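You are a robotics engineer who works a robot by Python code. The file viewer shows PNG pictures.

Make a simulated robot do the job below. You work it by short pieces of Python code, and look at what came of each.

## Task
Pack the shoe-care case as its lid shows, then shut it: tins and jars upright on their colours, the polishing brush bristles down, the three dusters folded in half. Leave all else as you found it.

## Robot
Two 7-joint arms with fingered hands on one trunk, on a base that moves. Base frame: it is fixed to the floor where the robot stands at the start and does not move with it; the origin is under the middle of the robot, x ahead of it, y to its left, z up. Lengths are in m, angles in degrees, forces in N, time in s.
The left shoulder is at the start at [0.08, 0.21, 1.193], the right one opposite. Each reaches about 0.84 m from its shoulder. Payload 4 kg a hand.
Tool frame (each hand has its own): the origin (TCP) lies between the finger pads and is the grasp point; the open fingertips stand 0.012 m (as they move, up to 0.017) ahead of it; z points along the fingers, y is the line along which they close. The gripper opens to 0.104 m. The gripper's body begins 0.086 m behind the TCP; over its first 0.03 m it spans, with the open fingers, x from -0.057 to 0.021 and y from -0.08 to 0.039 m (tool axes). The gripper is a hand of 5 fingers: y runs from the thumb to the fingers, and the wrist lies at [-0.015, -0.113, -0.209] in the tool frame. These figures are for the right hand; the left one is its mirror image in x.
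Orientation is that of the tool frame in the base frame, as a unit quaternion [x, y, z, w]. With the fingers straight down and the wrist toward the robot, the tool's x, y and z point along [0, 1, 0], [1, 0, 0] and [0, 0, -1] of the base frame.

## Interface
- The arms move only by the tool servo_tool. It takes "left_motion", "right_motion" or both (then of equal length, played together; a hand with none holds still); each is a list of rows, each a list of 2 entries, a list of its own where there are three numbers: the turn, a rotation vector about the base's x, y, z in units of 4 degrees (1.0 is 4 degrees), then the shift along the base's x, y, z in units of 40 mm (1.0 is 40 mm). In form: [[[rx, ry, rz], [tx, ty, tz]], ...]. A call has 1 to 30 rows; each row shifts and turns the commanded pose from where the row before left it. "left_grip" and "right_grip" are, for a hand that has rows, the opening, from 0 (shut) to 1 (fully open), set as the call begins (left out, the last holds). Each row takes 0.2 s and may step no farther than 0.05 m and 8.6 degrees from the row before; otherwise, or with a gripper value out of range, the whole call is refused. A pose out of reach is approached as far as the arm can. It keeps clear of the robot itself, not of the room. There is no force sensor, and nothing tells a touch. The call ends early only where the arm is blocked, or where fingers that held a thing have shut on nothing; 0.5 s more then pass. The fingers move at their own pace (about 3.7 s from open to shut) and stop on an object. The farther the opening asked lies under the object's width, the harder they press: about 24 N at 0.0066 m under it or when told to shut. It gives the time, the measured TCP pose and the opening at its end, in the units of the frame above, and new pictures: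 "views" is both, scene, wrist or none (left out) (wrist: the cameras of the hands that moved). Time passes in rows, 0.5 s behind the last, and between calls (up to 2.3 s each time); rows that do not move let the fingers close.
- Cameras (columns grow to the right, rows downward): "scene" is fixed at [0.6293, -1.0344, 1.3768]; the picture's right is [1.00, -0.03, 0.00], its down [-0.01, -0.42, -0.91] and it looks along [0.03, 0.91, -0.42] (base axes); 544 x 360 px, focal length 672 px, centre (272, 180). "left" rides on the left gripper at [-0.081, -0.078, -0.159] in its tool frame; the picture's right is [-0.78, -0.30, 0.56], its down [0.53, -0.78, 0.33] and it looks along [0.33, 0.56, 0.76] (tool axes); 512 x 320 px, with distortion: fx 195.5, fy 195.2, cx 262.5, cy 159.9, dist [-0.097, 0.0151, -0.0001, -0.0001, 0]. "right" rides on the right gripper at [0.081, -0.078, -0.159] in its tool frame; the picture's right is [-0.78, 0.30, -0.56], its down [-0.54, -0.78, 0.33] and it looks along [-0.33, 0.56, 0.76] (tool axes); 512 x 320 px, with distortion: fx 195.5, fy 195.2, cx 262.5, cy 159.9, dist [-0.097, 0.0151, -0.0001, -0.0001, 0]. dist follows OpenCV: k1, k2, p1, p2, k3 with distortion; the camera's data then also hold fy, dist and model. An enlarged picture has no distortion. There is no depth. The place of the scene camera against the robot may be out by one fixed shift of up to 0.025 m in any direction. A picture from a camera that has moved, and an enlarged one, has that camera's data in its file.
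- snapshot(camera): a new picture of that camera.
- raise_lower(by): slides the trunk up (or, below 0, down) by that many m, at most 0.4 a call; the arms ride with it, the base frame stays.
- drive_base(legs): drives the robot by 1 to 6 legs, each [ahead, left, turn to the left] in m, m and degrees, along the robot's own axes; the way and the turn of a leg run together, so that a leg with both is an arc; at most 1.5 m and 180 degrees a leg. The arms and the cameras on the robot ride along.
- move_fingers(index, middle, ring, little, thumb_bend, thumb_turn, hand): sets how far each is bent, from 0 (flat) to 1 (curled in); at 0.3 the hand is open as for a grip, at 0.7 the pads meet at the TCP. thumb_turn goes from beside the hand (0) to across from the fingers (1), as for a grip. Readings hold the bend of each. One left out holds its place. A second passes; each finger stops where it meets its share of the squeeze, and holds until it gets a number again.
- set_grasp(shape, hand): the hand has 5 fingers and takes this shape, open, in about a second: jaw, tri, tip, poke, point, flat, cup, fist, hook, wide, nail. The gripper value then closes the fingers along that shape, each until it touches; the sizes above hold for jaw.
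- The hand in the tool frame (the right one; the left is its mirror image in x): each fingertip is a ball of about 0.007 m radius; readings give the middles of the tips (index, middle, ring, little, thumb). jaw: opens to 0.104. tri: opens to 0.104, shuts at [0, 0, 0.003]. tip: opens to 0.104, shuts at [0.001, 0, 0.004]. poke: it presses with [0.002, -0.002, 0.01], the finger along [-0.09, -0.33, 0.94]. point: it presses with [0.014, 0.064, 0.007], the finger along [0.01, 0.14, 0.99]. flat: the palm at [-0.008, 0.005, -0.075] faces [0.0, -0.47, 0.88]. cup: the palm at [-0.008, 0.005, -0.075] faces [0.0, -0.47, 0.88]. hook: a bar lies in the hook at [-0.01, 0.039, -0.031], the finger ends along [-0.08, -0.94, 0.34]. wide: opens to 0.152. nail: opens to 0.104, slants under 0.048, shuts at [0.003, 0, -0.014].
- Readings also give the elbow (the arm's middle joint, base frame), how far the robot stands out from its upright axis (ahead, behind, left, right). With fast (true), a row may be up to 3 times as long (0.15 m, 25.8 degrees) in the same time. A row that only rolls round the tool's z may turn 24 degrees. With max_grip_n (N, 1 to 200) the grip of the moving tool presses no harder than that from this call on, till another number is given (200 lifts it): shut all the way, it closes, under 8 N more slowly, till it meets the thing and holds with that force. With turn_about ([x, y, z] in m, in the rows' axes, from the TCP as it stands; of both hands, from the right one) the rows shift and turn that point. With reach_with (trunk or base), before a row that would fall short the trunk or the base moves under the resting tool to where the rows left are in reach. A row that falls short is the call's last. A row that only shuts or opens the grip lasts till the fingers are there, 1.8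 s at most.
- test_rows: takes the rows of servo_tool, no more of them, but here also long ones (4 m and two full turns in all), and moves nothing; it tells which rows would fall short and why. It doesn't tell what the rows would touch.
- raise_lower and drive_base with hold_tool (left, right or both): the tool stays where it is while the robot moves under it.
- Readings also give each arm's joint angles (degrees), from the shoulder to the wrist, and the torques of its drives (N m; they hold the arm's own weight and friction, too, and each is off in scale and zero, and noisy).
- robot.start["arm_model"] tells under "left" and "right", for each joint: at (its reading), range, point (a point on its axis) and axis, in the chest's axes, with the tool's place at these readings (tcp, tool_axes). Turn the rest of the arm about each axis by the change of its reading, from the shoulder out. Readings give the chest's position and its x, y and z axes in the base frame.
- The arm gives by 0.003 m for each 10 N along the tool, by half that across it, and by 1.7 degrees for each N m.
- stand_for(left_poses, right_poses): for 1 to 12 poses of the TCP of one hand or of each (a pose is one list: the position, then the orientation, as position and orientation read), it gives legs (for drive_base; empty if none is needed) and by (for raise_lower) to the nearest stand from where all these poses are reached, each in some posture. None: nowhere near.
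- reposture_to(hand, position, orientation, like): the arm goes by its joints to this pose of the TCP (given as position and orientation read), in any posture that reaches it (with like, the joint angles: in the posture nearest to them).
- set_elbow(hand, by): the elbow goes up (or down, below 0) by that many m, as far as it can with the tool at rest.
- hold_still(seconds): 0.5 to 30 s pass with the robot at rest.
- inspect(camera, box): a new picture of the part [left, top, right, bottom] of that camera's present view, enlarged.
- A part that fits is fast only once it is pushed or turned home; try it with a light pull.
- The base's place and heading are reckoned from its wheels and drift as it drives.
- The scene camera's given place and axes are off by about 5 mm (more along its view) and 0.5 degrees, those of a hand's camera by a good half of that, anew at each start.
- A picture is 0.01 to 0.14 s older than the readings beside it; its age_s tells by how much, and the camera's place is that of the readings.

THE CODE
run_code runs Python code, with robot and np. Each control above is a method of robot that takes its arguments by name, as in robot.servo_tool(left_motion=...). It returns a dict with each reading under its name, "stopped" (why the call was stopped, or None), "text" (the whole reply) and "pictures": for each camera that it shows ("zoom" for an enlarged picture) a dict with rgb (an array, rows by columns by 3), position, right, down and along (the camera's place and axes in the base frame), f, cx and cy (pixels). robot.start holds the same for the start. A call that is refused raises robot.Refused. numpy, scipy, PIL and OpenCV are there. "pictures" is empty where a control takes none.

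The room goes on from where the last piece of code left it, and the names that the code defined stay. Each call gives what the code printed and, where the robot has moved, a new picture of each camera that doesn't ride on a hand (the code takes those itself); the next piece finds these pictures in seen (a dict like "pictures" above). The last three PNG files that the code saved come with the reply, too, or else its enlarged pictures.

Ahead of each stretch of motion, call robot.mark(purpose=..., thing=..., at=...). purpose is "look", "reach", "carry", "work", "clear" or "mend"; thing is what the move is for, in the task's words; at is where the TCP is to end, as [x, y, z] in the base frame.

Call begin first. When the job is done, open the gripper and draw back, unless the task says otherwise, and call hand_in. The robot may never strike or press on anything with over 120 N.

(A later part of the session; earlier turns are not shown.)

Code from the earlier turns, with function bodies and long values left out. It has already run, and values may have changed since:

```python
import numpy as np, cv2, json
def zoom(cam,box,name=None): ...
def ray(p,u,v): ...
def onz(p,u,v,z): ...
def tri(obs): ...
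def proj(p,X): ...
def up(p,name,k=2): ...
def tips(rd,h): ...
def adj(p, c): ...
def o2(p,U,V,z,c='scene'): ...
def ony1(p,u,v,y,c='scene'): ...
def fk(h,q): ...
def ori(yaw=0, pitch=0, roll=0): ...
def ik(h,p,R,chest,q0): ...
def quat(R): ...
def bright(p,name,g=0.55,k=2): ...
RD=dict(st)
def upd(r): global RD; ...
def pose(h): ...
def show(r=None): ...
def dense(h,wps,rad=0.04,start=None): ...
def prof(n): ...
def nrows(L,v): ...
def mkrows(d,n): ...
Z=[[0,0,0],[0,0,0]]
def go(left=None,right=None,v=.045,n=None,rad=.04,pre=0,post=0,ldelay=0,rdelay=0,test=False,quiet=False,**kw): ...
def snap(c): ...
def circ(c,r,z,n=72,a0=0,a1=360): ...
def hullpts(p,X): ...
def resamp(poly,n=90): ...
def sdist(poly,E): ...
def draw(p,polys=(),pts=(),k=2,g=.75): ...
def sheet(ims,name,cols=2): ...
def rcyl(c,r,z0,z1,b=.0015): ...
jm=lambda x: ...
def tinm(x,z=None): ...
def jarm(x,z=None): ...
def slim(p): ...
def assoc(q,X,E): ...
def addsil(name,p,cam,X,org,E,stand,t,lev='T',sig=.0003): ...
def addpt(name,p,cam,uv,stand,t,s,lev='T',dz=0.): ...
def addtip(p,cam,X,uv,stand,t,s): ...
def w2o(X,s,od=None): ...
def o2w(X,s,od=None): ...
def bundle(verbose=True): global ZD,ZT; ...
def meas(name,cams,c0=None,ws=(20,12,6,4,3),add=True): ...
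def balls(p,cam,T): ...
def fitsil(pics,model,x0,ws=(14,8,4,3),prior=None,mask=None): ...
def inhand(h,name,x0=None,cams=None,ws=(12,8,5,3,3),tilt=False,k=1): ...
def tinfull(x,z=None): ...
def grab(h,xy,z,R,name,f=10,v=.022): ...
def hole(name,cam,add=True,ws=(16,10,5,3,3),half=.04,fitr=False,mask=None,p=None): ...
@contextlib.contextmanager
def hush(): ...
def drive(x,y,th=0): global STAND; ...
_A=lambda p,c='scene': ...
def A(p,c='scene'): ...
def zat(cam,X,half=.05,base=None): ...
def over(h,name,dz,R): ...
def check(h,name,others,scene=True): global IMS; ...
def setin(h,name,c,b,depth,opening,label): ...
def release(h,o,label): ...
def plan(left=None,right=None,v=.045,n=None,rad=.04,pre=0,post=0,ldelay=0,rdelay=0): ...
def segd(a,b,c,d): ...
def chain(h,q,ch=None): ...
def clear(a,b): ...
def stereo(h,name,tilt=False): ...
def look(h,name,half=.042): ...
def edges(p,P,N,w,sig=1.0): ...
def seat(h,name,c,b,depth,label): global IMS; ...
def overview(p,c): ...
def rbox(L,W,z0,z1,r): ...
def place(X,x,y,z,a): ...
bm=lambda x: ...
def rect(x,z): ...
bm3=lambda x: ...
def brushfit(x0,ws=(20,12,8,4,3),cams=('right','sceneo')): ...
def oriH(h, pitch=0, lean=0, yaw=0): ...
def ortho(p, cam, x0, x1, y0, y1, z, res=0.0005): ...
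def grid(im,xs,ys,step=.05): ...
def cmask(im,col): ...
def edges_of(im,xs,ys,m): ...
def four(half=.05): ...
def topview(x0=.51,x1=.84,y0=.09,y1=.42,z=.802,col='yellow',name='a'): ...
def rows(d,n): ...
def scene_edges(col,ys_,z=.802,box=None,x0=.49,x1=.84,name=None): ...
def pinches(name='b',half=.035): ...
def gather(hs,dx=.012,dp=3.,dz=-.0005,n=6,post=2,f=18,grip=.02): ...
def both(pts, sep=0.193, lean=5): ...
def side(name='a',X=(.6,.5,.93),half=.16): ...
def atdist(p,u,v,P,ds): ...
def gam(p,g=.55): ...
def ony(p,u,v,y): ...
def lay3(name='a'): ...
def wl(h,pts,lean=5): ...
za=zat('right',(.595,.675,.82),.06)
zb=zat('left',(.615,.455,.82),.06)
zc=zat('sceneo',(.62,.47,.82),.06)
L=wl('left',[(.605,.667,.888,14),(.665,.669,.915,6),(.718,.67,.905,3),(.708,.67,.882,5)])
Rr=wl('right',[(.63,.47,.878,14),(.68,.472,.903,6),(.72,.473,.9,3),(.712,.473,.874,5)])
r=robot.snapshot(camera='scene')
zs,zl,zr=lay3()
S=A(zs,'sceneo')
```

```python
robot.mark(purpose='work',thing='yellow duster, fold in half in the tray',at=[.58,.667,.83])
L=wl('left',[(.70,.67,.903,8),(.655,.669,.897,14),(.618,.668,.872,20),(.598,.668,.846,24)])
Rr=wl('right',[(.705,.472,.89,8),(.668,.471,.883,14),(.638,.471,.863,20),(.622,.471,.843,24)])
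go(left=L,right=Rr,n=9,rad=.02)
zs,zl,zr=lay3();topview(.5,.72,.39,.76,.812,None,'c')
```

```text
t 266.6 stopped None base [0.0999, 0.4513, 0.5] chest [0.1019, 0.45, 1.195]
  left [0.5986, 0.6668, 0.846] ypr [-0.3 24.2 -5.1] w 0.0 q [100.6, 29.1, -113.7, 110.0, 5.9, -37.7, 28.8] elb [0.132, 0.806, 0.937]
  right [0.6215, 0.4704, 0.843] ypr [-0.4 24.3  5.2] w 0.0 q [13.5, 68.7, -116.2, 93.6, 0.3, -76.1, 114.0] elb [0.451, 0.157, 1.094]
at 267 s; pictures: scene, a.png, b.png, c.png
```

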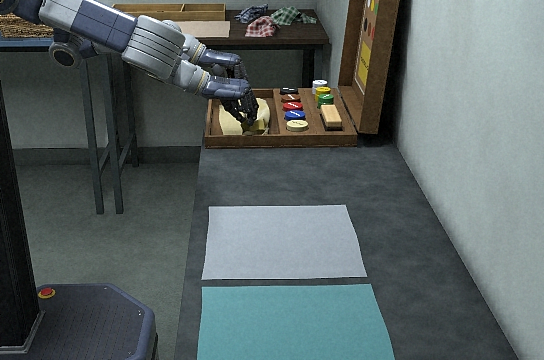

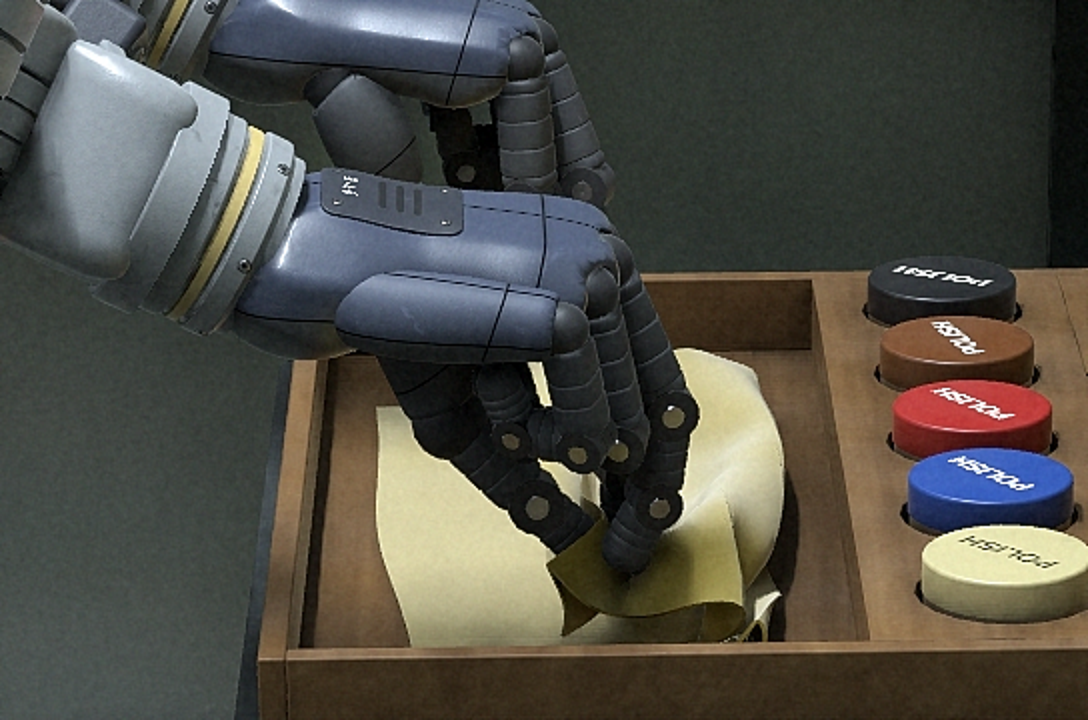

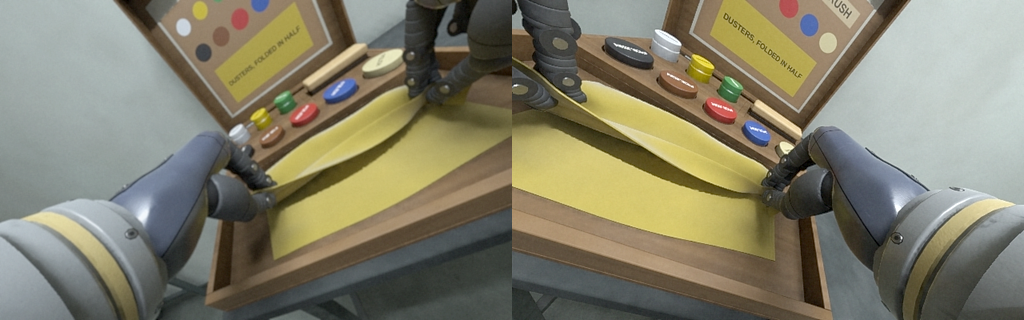

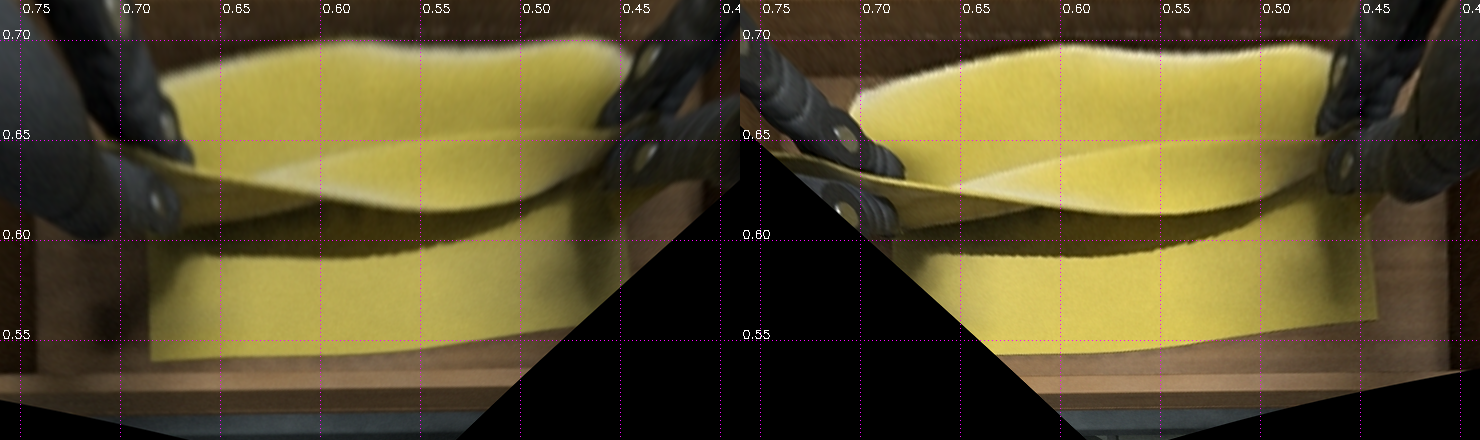

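```python
go(left=wl('left',[(.58,.667,.831,24)]),right=wl('right',[(.598,.469,.831,24)]),n=4)
zs,zl,zr=lay3()
za=zat('right',(.595,.66,.82),.07);zb=zat('left',(.615,.455,.82),.06)
sheet([gam(za,.7)['rgb'],gam(zb,.7)['rgb']],'c',2)
```

```text
t 267.8 stopped None base [0.0999, 0.4513, 0.5] chest [0.1018, 0.45, 1.1947]
  left [0.5798, 0.6668, 0.831] ypr [ 0.1 24.1 -4.9] w 0.0 q [104.0, 34.1, -122.2, 110.8, -1.9, -34.6, 40.0] elb [0.118, 0.827, 0.953]
  right [0.5981, 0.4696, 0.8311] ypr [ 0.  23.7  5. ] w 0.0 q [13.5, 66.6, -118.2, 95.8, -1.5, -79.0, 115.5] elb [0.448, 0.158, 1.085]
at 268 s; pictures: scene, a.png, b.png, c.png
```

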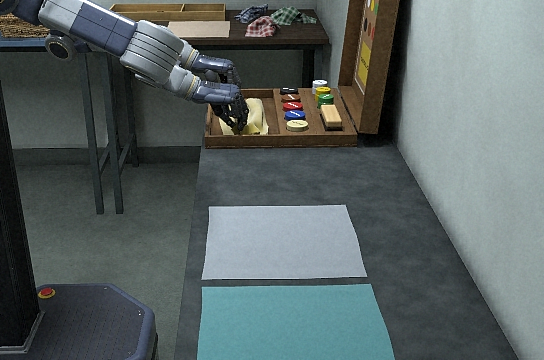

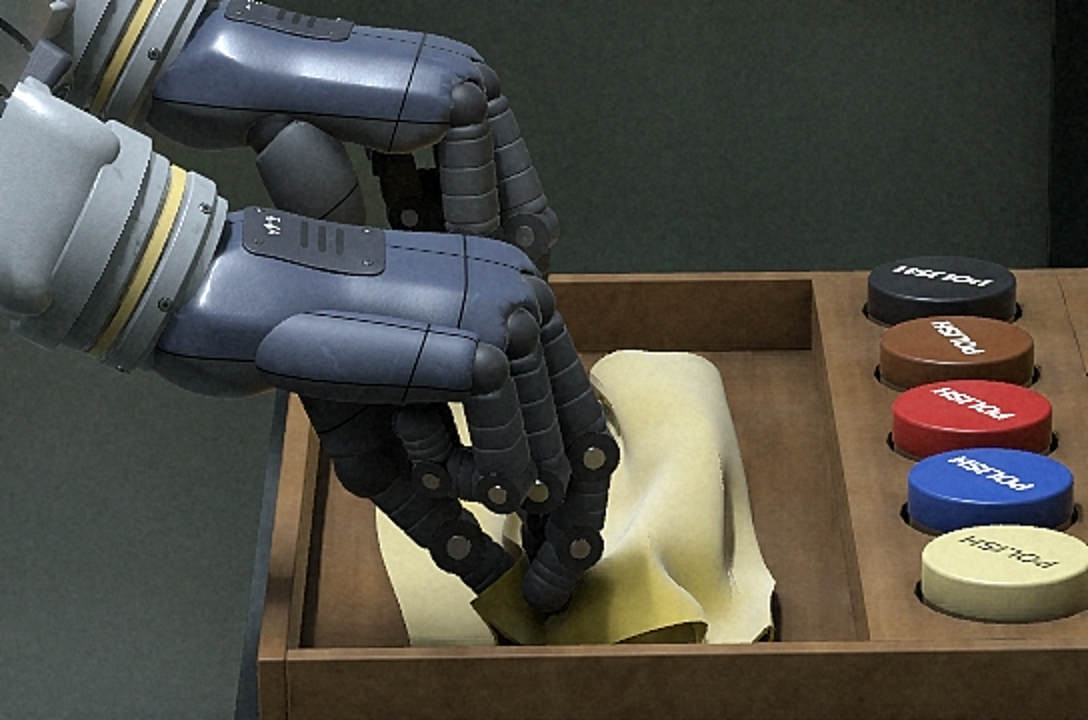

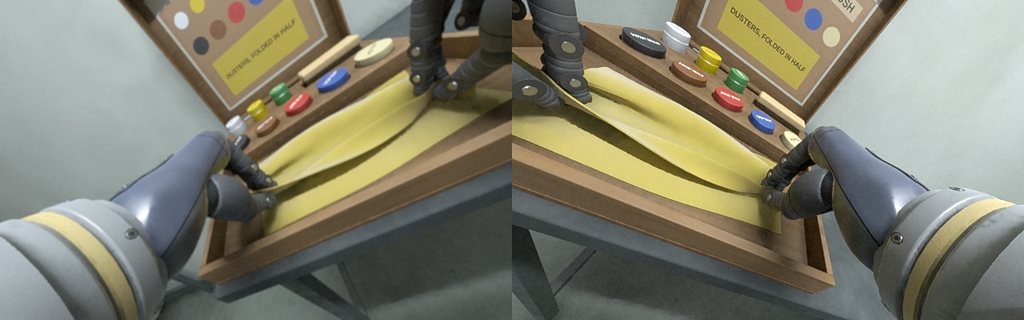

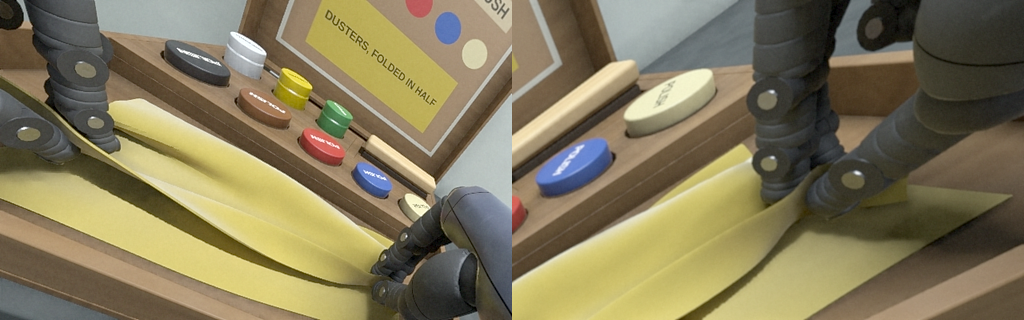

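```python
go(left=wl('left',[(.574,.668,.83,22)]),right=wl('right',[(.585,.468,.829,22)]),n=3,quiet=True)
robot.mark(purpose='clear',thing='yellow duster',at=[.56,.668,.92])
go(left=wl('left',[(.567,.668,.856,14)]),right=wl('right',[(.58,.468,.852,14)]),n=7,pre=1,left_grip=.42,right_grip=.42)
zs,zl,zr=lay3()
za=zat('right',(.595,.66,.82),.07);zb=zat('left',(.615,.455,.82),.06)
sheet([gam(za,.7)['rgb'],gam(zb,.7)['rgb']],'c',2)
```

```text
t 271.6 stopped None base [0.0999, 0.4513, 0.5] chest [0.102, 0.4502, 1.1947]
  left [0.5664, 0.6724, 0.856] ypr [ 0.3 13.8 -4.6] w 0.0444 q [86.8, 48.8, -111.3, 116.4, 12.7, -50.9, 48.4] elb [0.172, 0.891, 1.003]
  right [0.5801, 0.4651, 0.852] ypr [ 0.1 14.3  4.7] w 0.0448 q [16.3, 70.5, -112.1, 101.5, 12.4, -78.4, 107.6] elb [0.449, 0.143, 1.102]
at 272 s; pictures: scene, a.png, b.png, c.png
```

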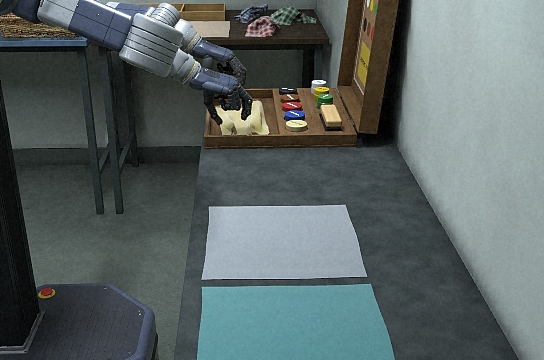

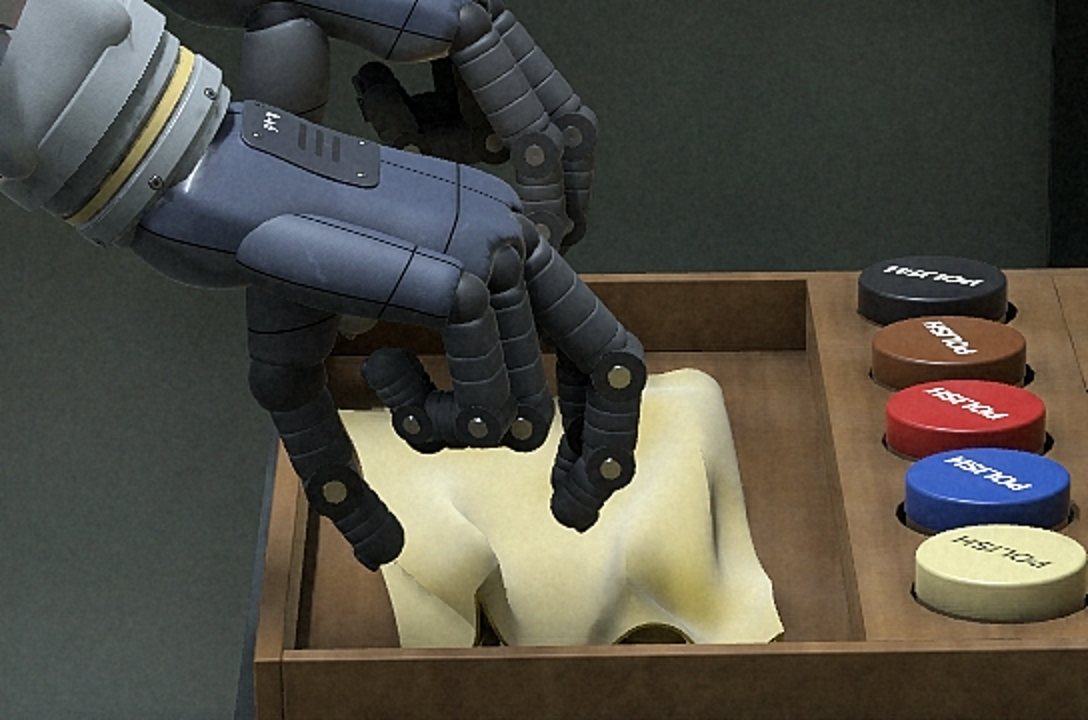

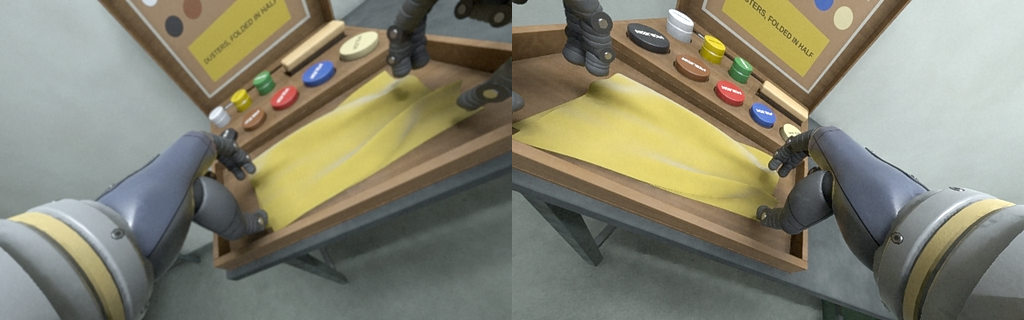

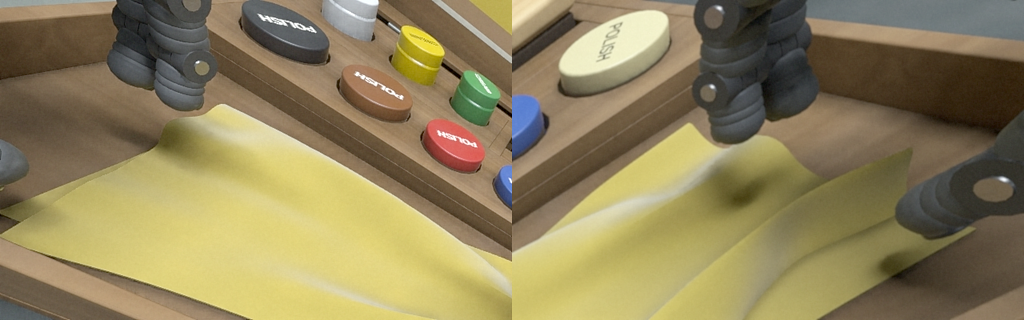

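```python
print(tips(RD,'left')[[0,1,4]],tips(RD,'right')[[0,1,4]])
S=A(zs,'sceneo');print(onz(S,806/2,281/2,ZD),onz(S,254/2,661/2,ZD),onz(S,259/2,661/2,ZD))
zb=zat('left',(.6,.46,.815),.075);zc=zat('sceneo',(.61,.5,.82),.07)
up(gam(zb,.8),'a');up(zc,'b');topview(.5,.72,.39,.76,.812,None,'c')
```

```text
[[0.5947 0.6625 0.859 ]
 [0.5957 0.6812 0.859 ]
 [0.5388 0.6721 0.8461]] [[0.6095 0.4735 0.8564]
 [0.6101 0.4559 0.855 ]
 [0.5517 0.4649 0.8415]]
[0.6862 0.7469 0.8324] [0.5188 0.3945 0.8324] [0.5202 0.3944 0.8324]
at 272 s; pictures: a.png, b.png, c.png
```

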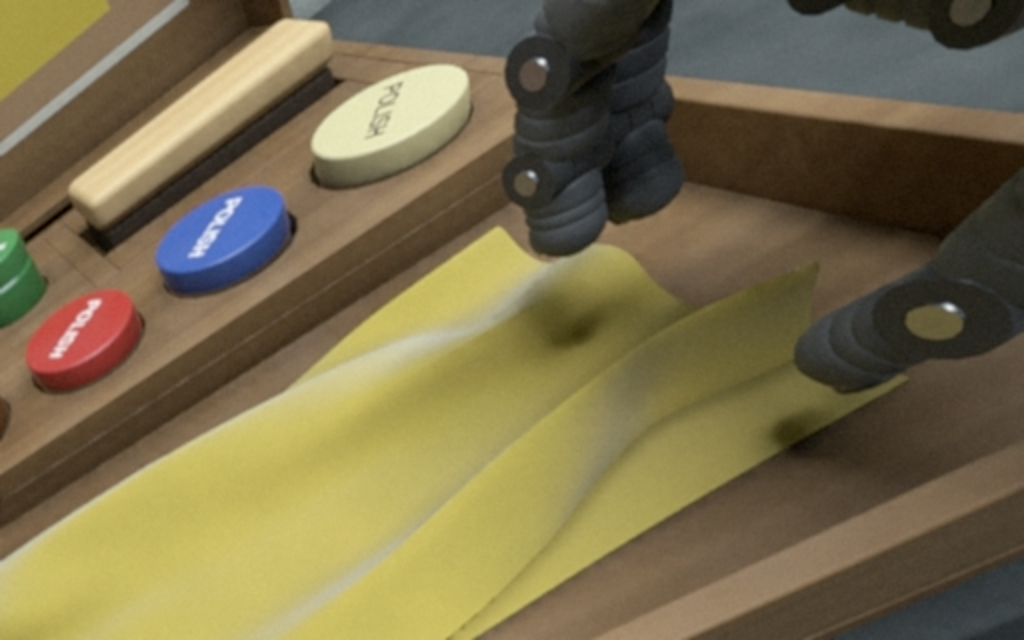

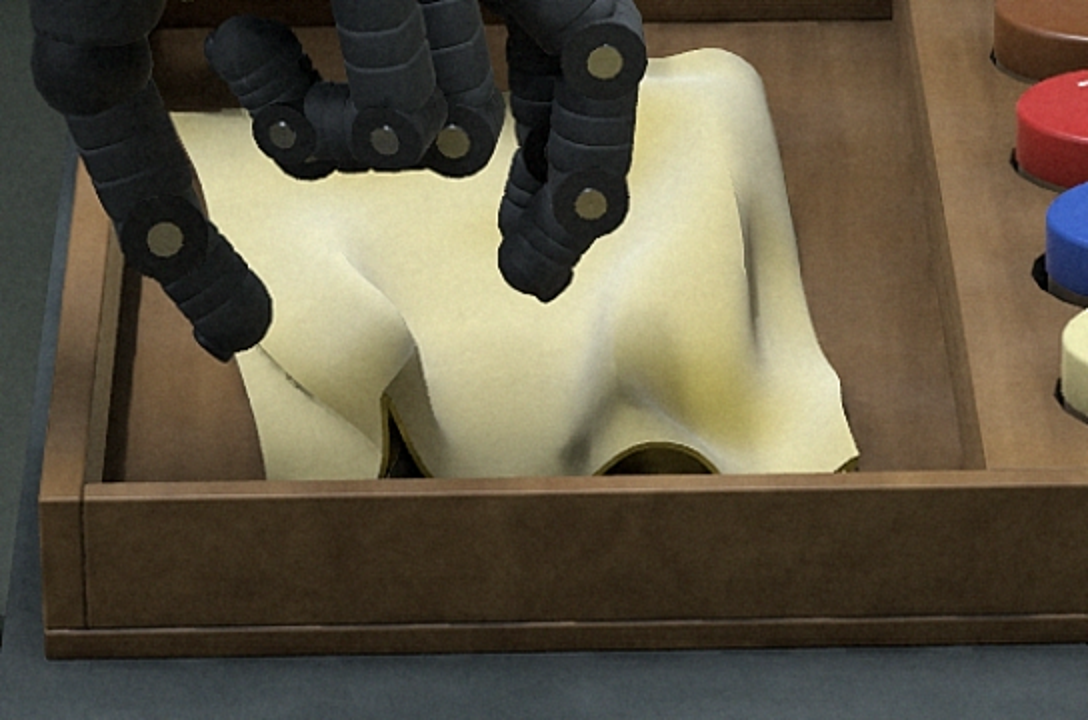

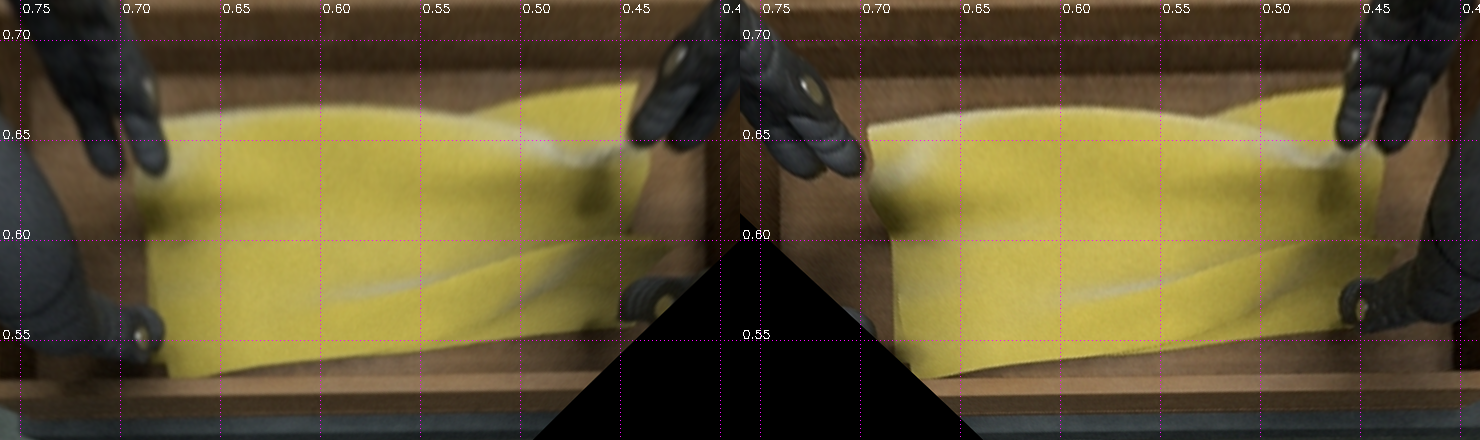

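```python
Xr,res=tri([(A(zb,'left'),409,131.5),(A(zc,'sceneo'),194,197.5)]);print(Xr,res)
print(tri([(A(zb,'left'),325,168),(A(zc,'sceneo'),207,172)]))
robot.mark(purpose='mend',thing='yellow duster, flatten its right corner',at=[.586,.46,.8245])
go(left=wl('left',[(.575,.685,.90,12)]),right=wl('right',[(.585,.46,.8245,5)]),n=4,right_grip=.28,quiet=True)
upd(robot.servo_tool(right_motion=[Z]*5,right_grip=0,max_grip_n=12));show()
zb=zat('left',(.6,.46,.825),.06);zc=zat('sceneo',(.61,.47,.83),.06)
up(gam(zb,.8),'a');up(zc,'b')
```

```text
[0.5808 0.4428 0.8337] [0.0004, 0.0004]
(array([0.5855, 0.4728, 0.8331]), [0.0001, 0.0001])
t 275.7 stopped None base [0.0999, 0.4513, 0.5] chest [0.1021, 0.4501, 1.1943]
  left [0.5747, 0.6848, 0.9002] ypr [-0.  12.2 -5.2] w 0.0444 q [82.0, 56.1, -101.1, 118.6, 26.1, -56.1, 45.9] elb [0.193, 0.911, 1.03]
  right [0.5844, 0.4599, 0.8244] ypr [-0.5  4.8  5.2] w 0.0 q [17.8, 70.3, -110.0, 96.1, 22.9, -71.0, 101.7] elb [0.446, 0.136, 1.1]
at 276 s; pictures: scene, a.png, b.png
```

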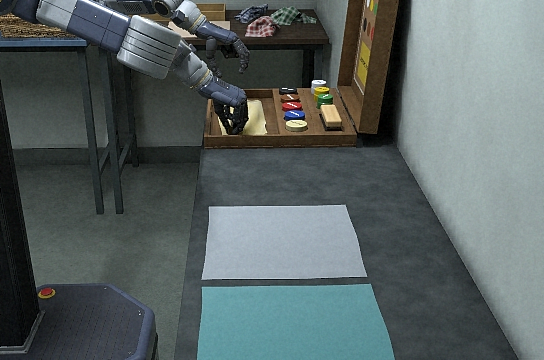

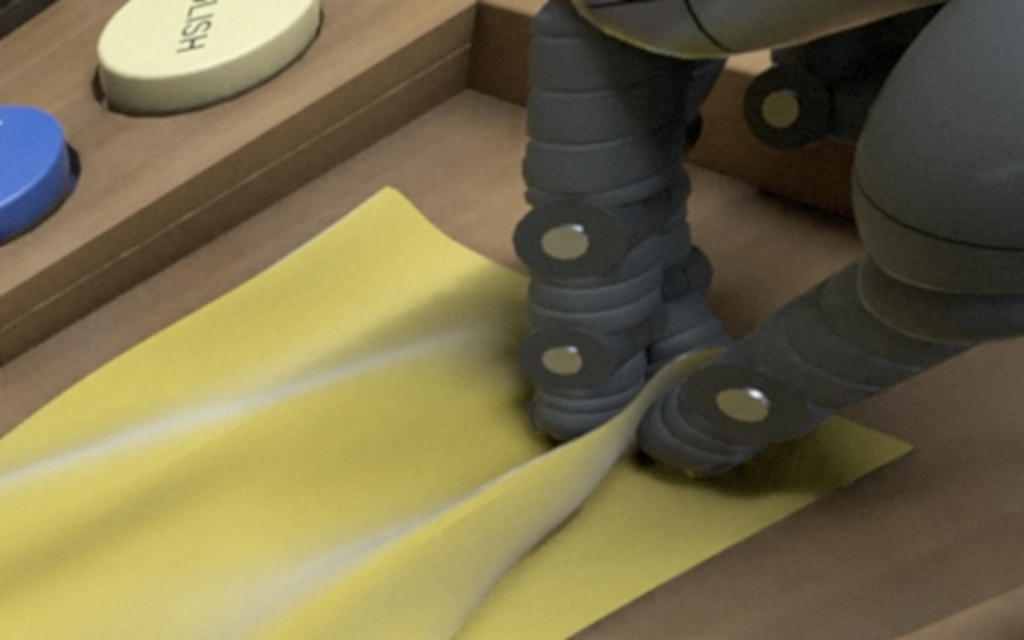

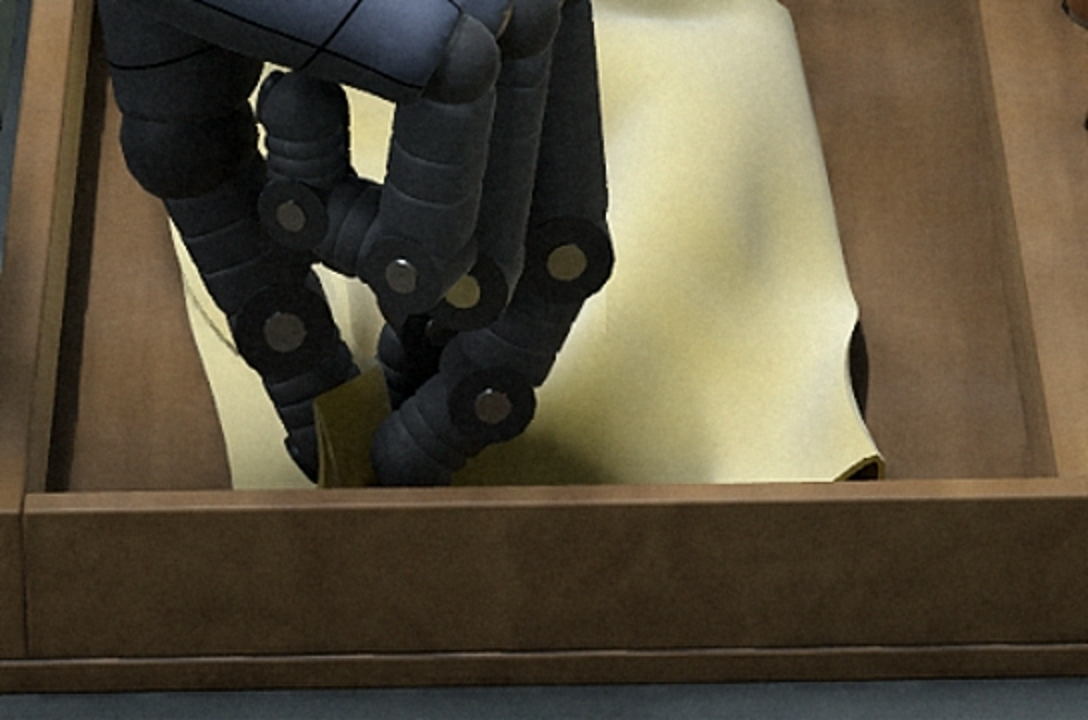

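```python
go(right=wl('right',[(.598,.462,.856,3)]),n=3,quiet=True)
upd(robot.servo_tool(right_motion=[Z],right_grip=.37));show()
zb=zat('left',(.6,.46,.825),.07);zc=zat('sceneo',(.61,.47,.83),.06)
up(gam(zb,.8),'a');up(zc,'b')
```

```text
t 278.2 stopped None base [0.0999, 0.4513, 0.5] chest [0.1022, 0.4501, 1.1948]
  left [0.5747, 0.6848, 0.9001] ypr [-0.  12.2 -5.2] w 0.0444 q [82.1, 56.0, -101.2, 118.6, 26.1, -56.1, 45.9] elb [0.192, 0.911, 1.031]
  right [0.5983, 0.4621, 0.8558] ypr [-0.1  2.9  4.9] w 0.0384 q [17.4, 74.7, -105.4, 95.5, 31.2, -71.2, 96.1] elb [0.453, 0.135, 1.121]
at 278 s; pictures: scene, a.png, b.png
```

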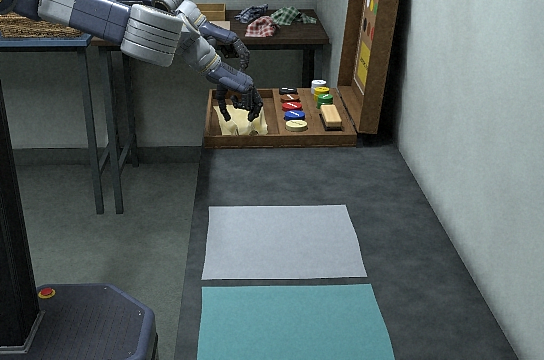

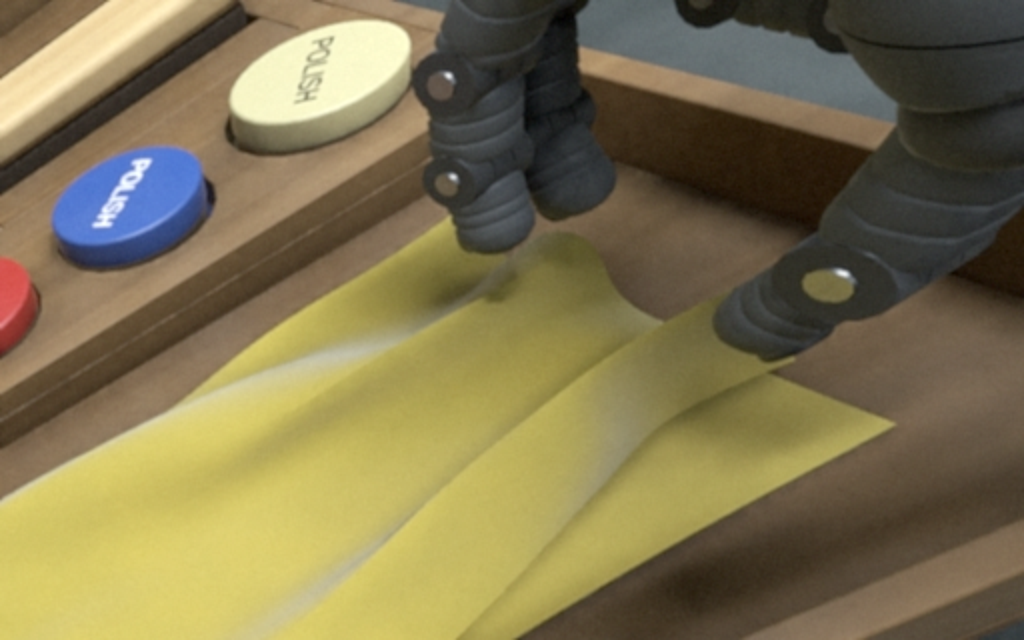

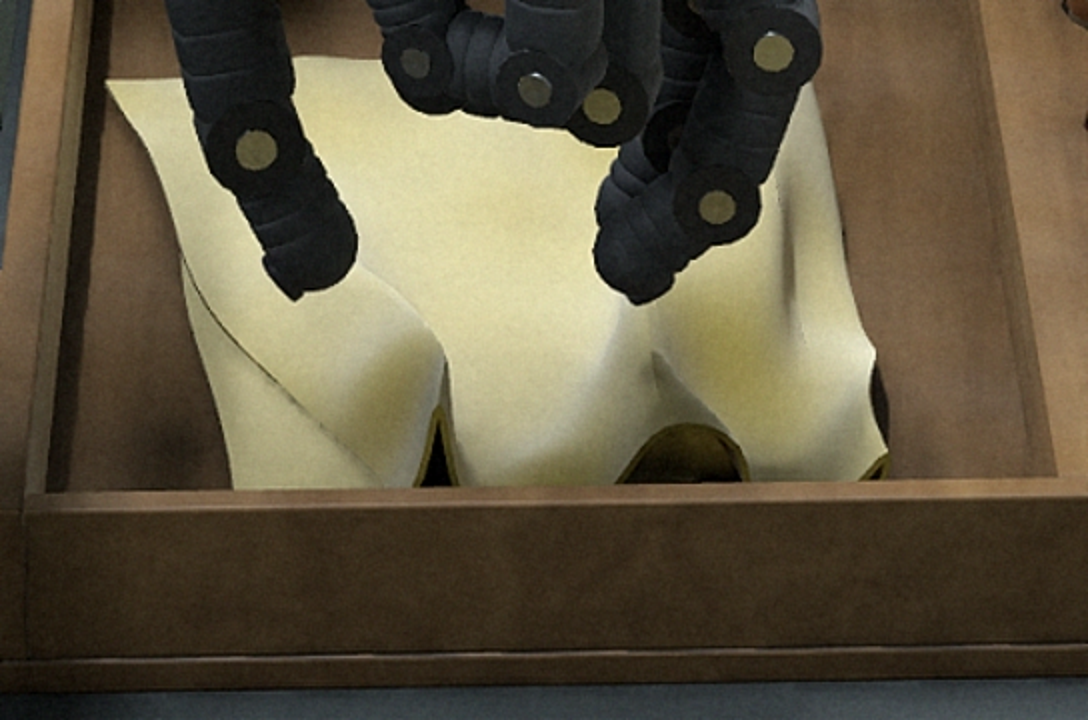

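```python
Lz,Sz=A(zb,'left'),A(zc,'sceneo')
print('edge L',[onz(Lz,u/2,v/2,.811).round(4).tolist() for u,v in((795,358),(740,382),(690,405),(640,445),(540,560))])
print('edge S',[onz(Sz,u/2,v/2,.811).round(4).tolist() for u,v in((380,483),(320,420),(260,365),(200,295))])
print('low corner',onz(Lz,895/2,425/2,.8095))
print('crest',ony(Sz,438/2,405/2,.443),ony(Sz,445/2,355/2,.47))
print(RD['right_fingertips'])
za=zat('left',(.585,.455,.82),.035);up(gam(za,.8),'a')
zd=zat('right',(.585,.48,.815),.05);up(gam(zd,.8),'b')
```

```text
edge L [[0.5817, 0.4374, 0.811], [0.5823, 0.4481, 0.811], [0.5826, 0.4584, 0.811], [0.5789, 0.4724, 0.811], [0.5636, 0.5075, 0.811]]
edge S [[0.5814, 0.4616, 0.811], [0.5707, 0.4917, 0.811], [0.5598, 0.5188, 0.811], [0.5482, 0.5544, 0.811]]
low corner [0.5588 0.4404 0.8095]
crest [0.5918 0.443  0.8316] [0.5925 0.47   0.8304]
[[0.0088, 0.0269, 0.0037], [-0.0085, 0.0257, 0.0031], [-0.025, -0.0075, -0.0563], [-0.0372, -0.0072, -0.0621], [-0.0001, -0.0276, 0.0025]]
at 278 s; pictures: a.png, b.png
```

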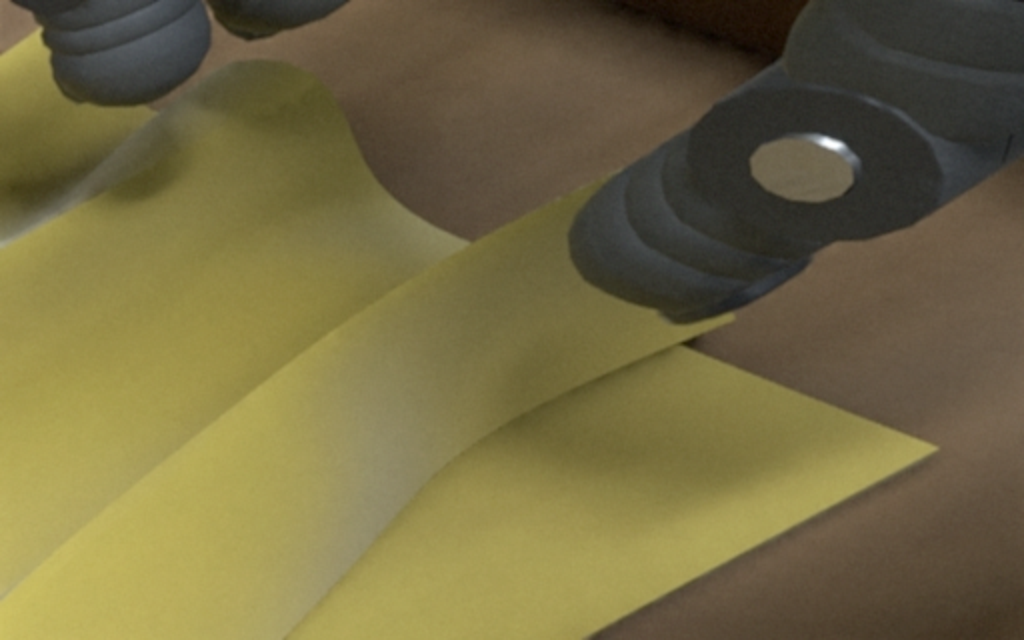

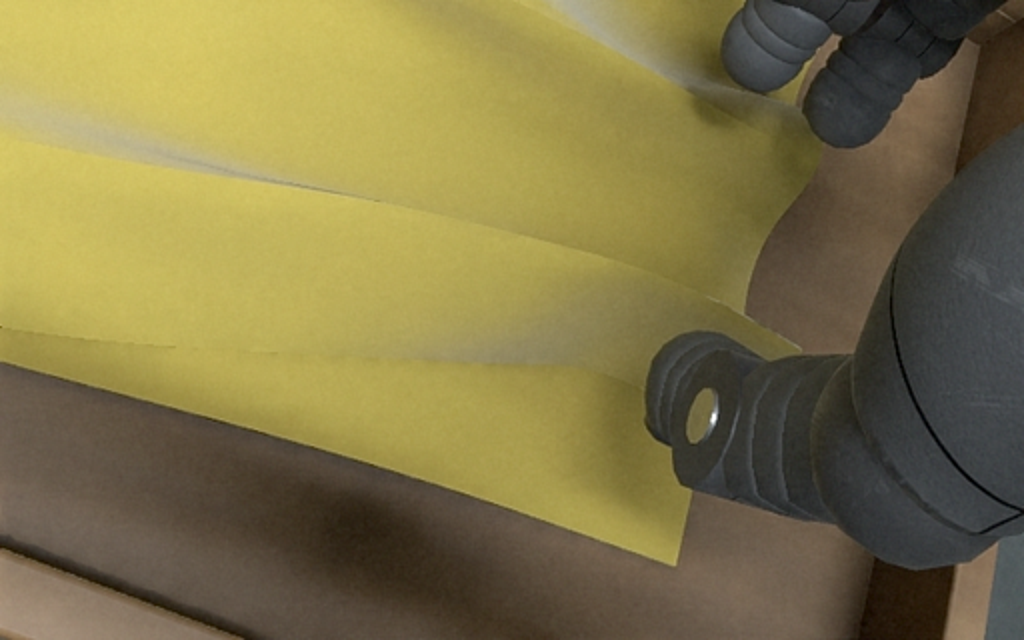

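```python
Rq=oriH('right',3,3);tt=np.array(RD['right_fingertips'])[4]
def thumb_at(X,R):return (np.array(X)-R@tt,R)
go(right=[thumb_at((.577,.463,.832),Rq),thumb_at((.592,.463,.8185),Rq)],n=5,rad=.008)
print(tips(RD,'right')[[0,1,4]])
za=zat('left',(.6,.455,.82),.05);up(gam(za,.8),'a')
zd=zat('right',(.6,.48,.815),.05);up(gam(zd,.8),'b')
zc=zat('sceneo',(.61,.47,.83),.06);up(zc,'c')
```

```text
t 279.5 stopped None base [0.0999, 0.4513, 0.5] chest [0.1023, 0.4501, 1.1948]
  left [0.5747, 0.6848, 0.9001] ypr [-0.  12.2 -5.2] w 0.0444 q [82.1, 56.0, -101.2, 118.6, 26.0, -56.1, 45.9] elb [0.192, 0.911, 1.031]
  right [0.6191, 0.4626, 0.8223] ypr [0.5 3.2 3. ] w 0.0384 q [15.0, 71.6, -107.0, 87.6, 28.8, -67.1, 94.0] elb [0.452, 0.148, 1.106]
[[0.6461 0.4718 0.8206]
 [0.645  0.4545 0.8202]
 [0.5917 0.4624 0.8183]]
at 280 s; pictures: scene, a.png, b.png, c.png
```

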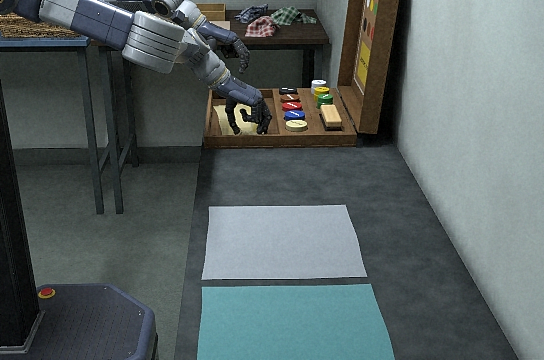

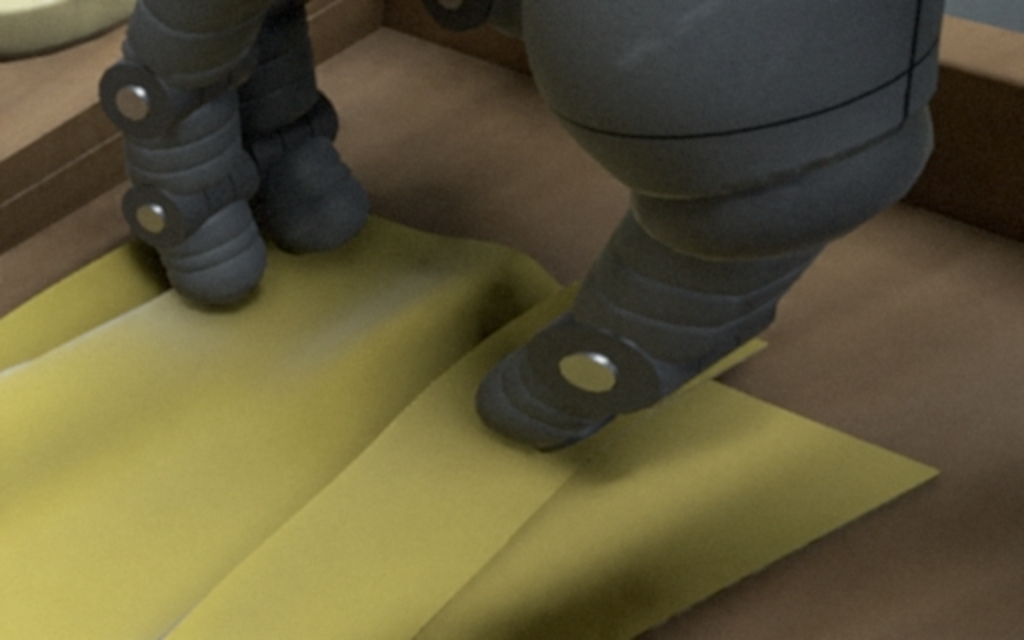

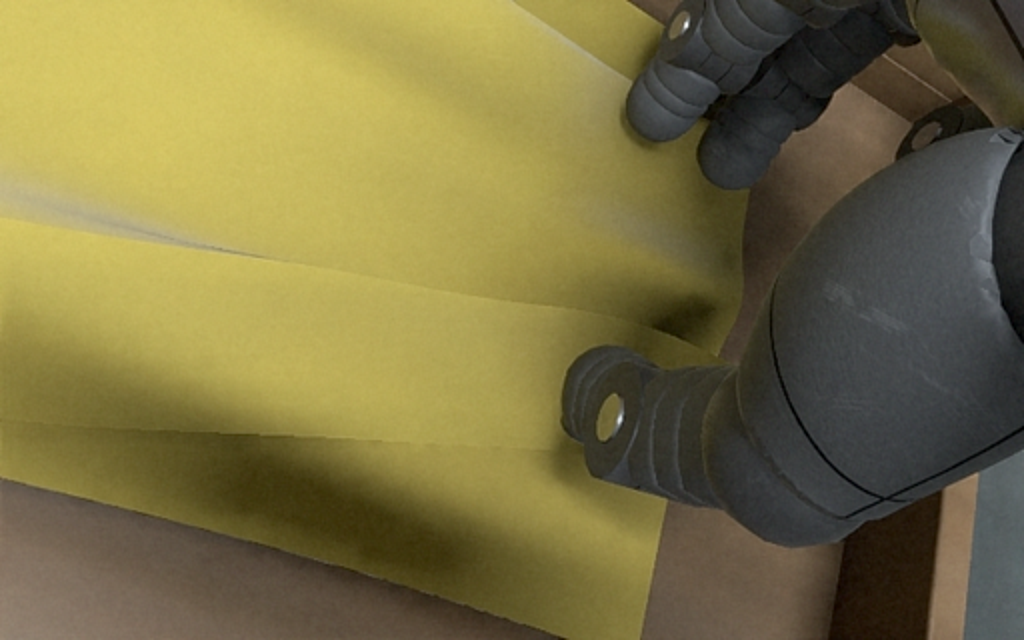

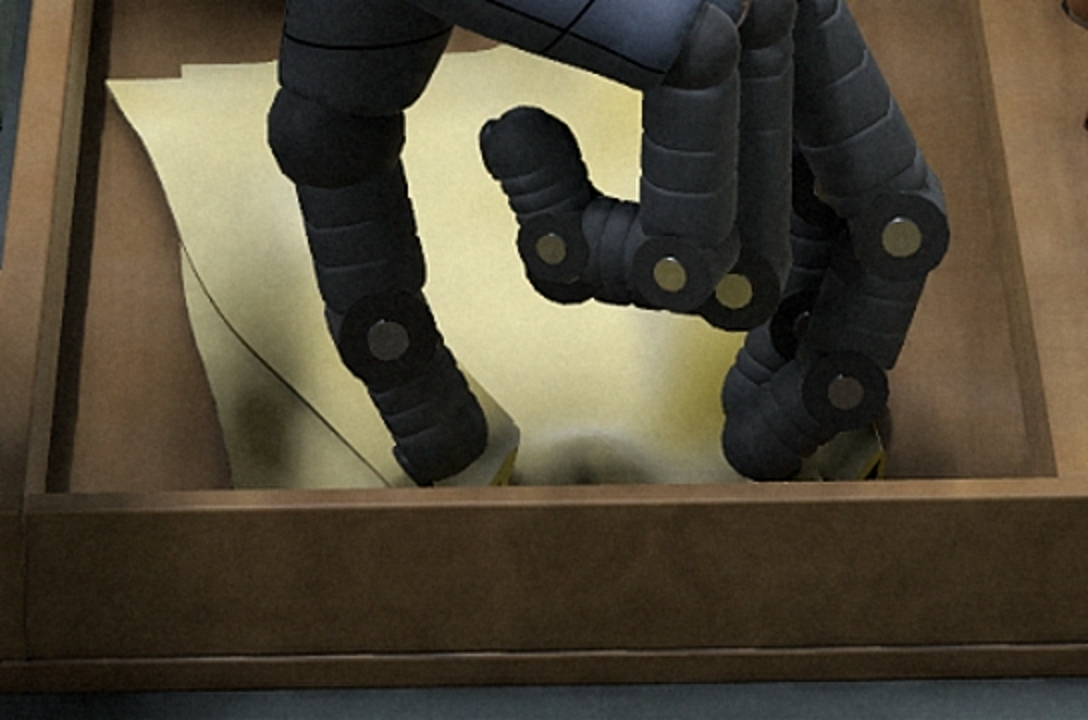

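```python
upd(robot.servo_tool(right_motion=rows([-.003,0,-.0016],1)+rows([-.012,0,0],4)+[Z],right_grip=.64));show()
print(tips(RD,'right')[[0,1,4]])
za=zat('left',(.6,.455,.82),.05);up(gam(za,.8),'a')
zd=zat('right',(.59,.48,.815),.05);up(gam(zd,.8),'b')
zc=zat('sceneo',(.61,.47,.83),.06);up(zc,'c')
```

```text
t 281.3 stopped None base [0.0998, 0.4513, 0.5] chest [0.1016, 0.4501, 1.1953]
  left [0.5744, 0.6848, 0.9003] ypr [-0.  12.2 -5.2] w 0.0444 q [82.1, 56.0, -101.3, 118.5, 26.0, -56.0, 45.9] elb [0.192, 0.911, 1.031]
  right [0.6037, 0.4631, 0.8213] ypr [0.5 3.  3. ] w 0.0524 q [15.3, 71.4, -108.1, 90.2, 28.0, -68.6, 96.1] elb [0.452, 0.147, 1.105]
[[0.6375 0.4731 0.8193]
 [0.637  0.4546 0.8196]
 [0.5719 0.4638 0.817 ]]
at 281 s; pictures: scene, a.png, b.png, c.png
```

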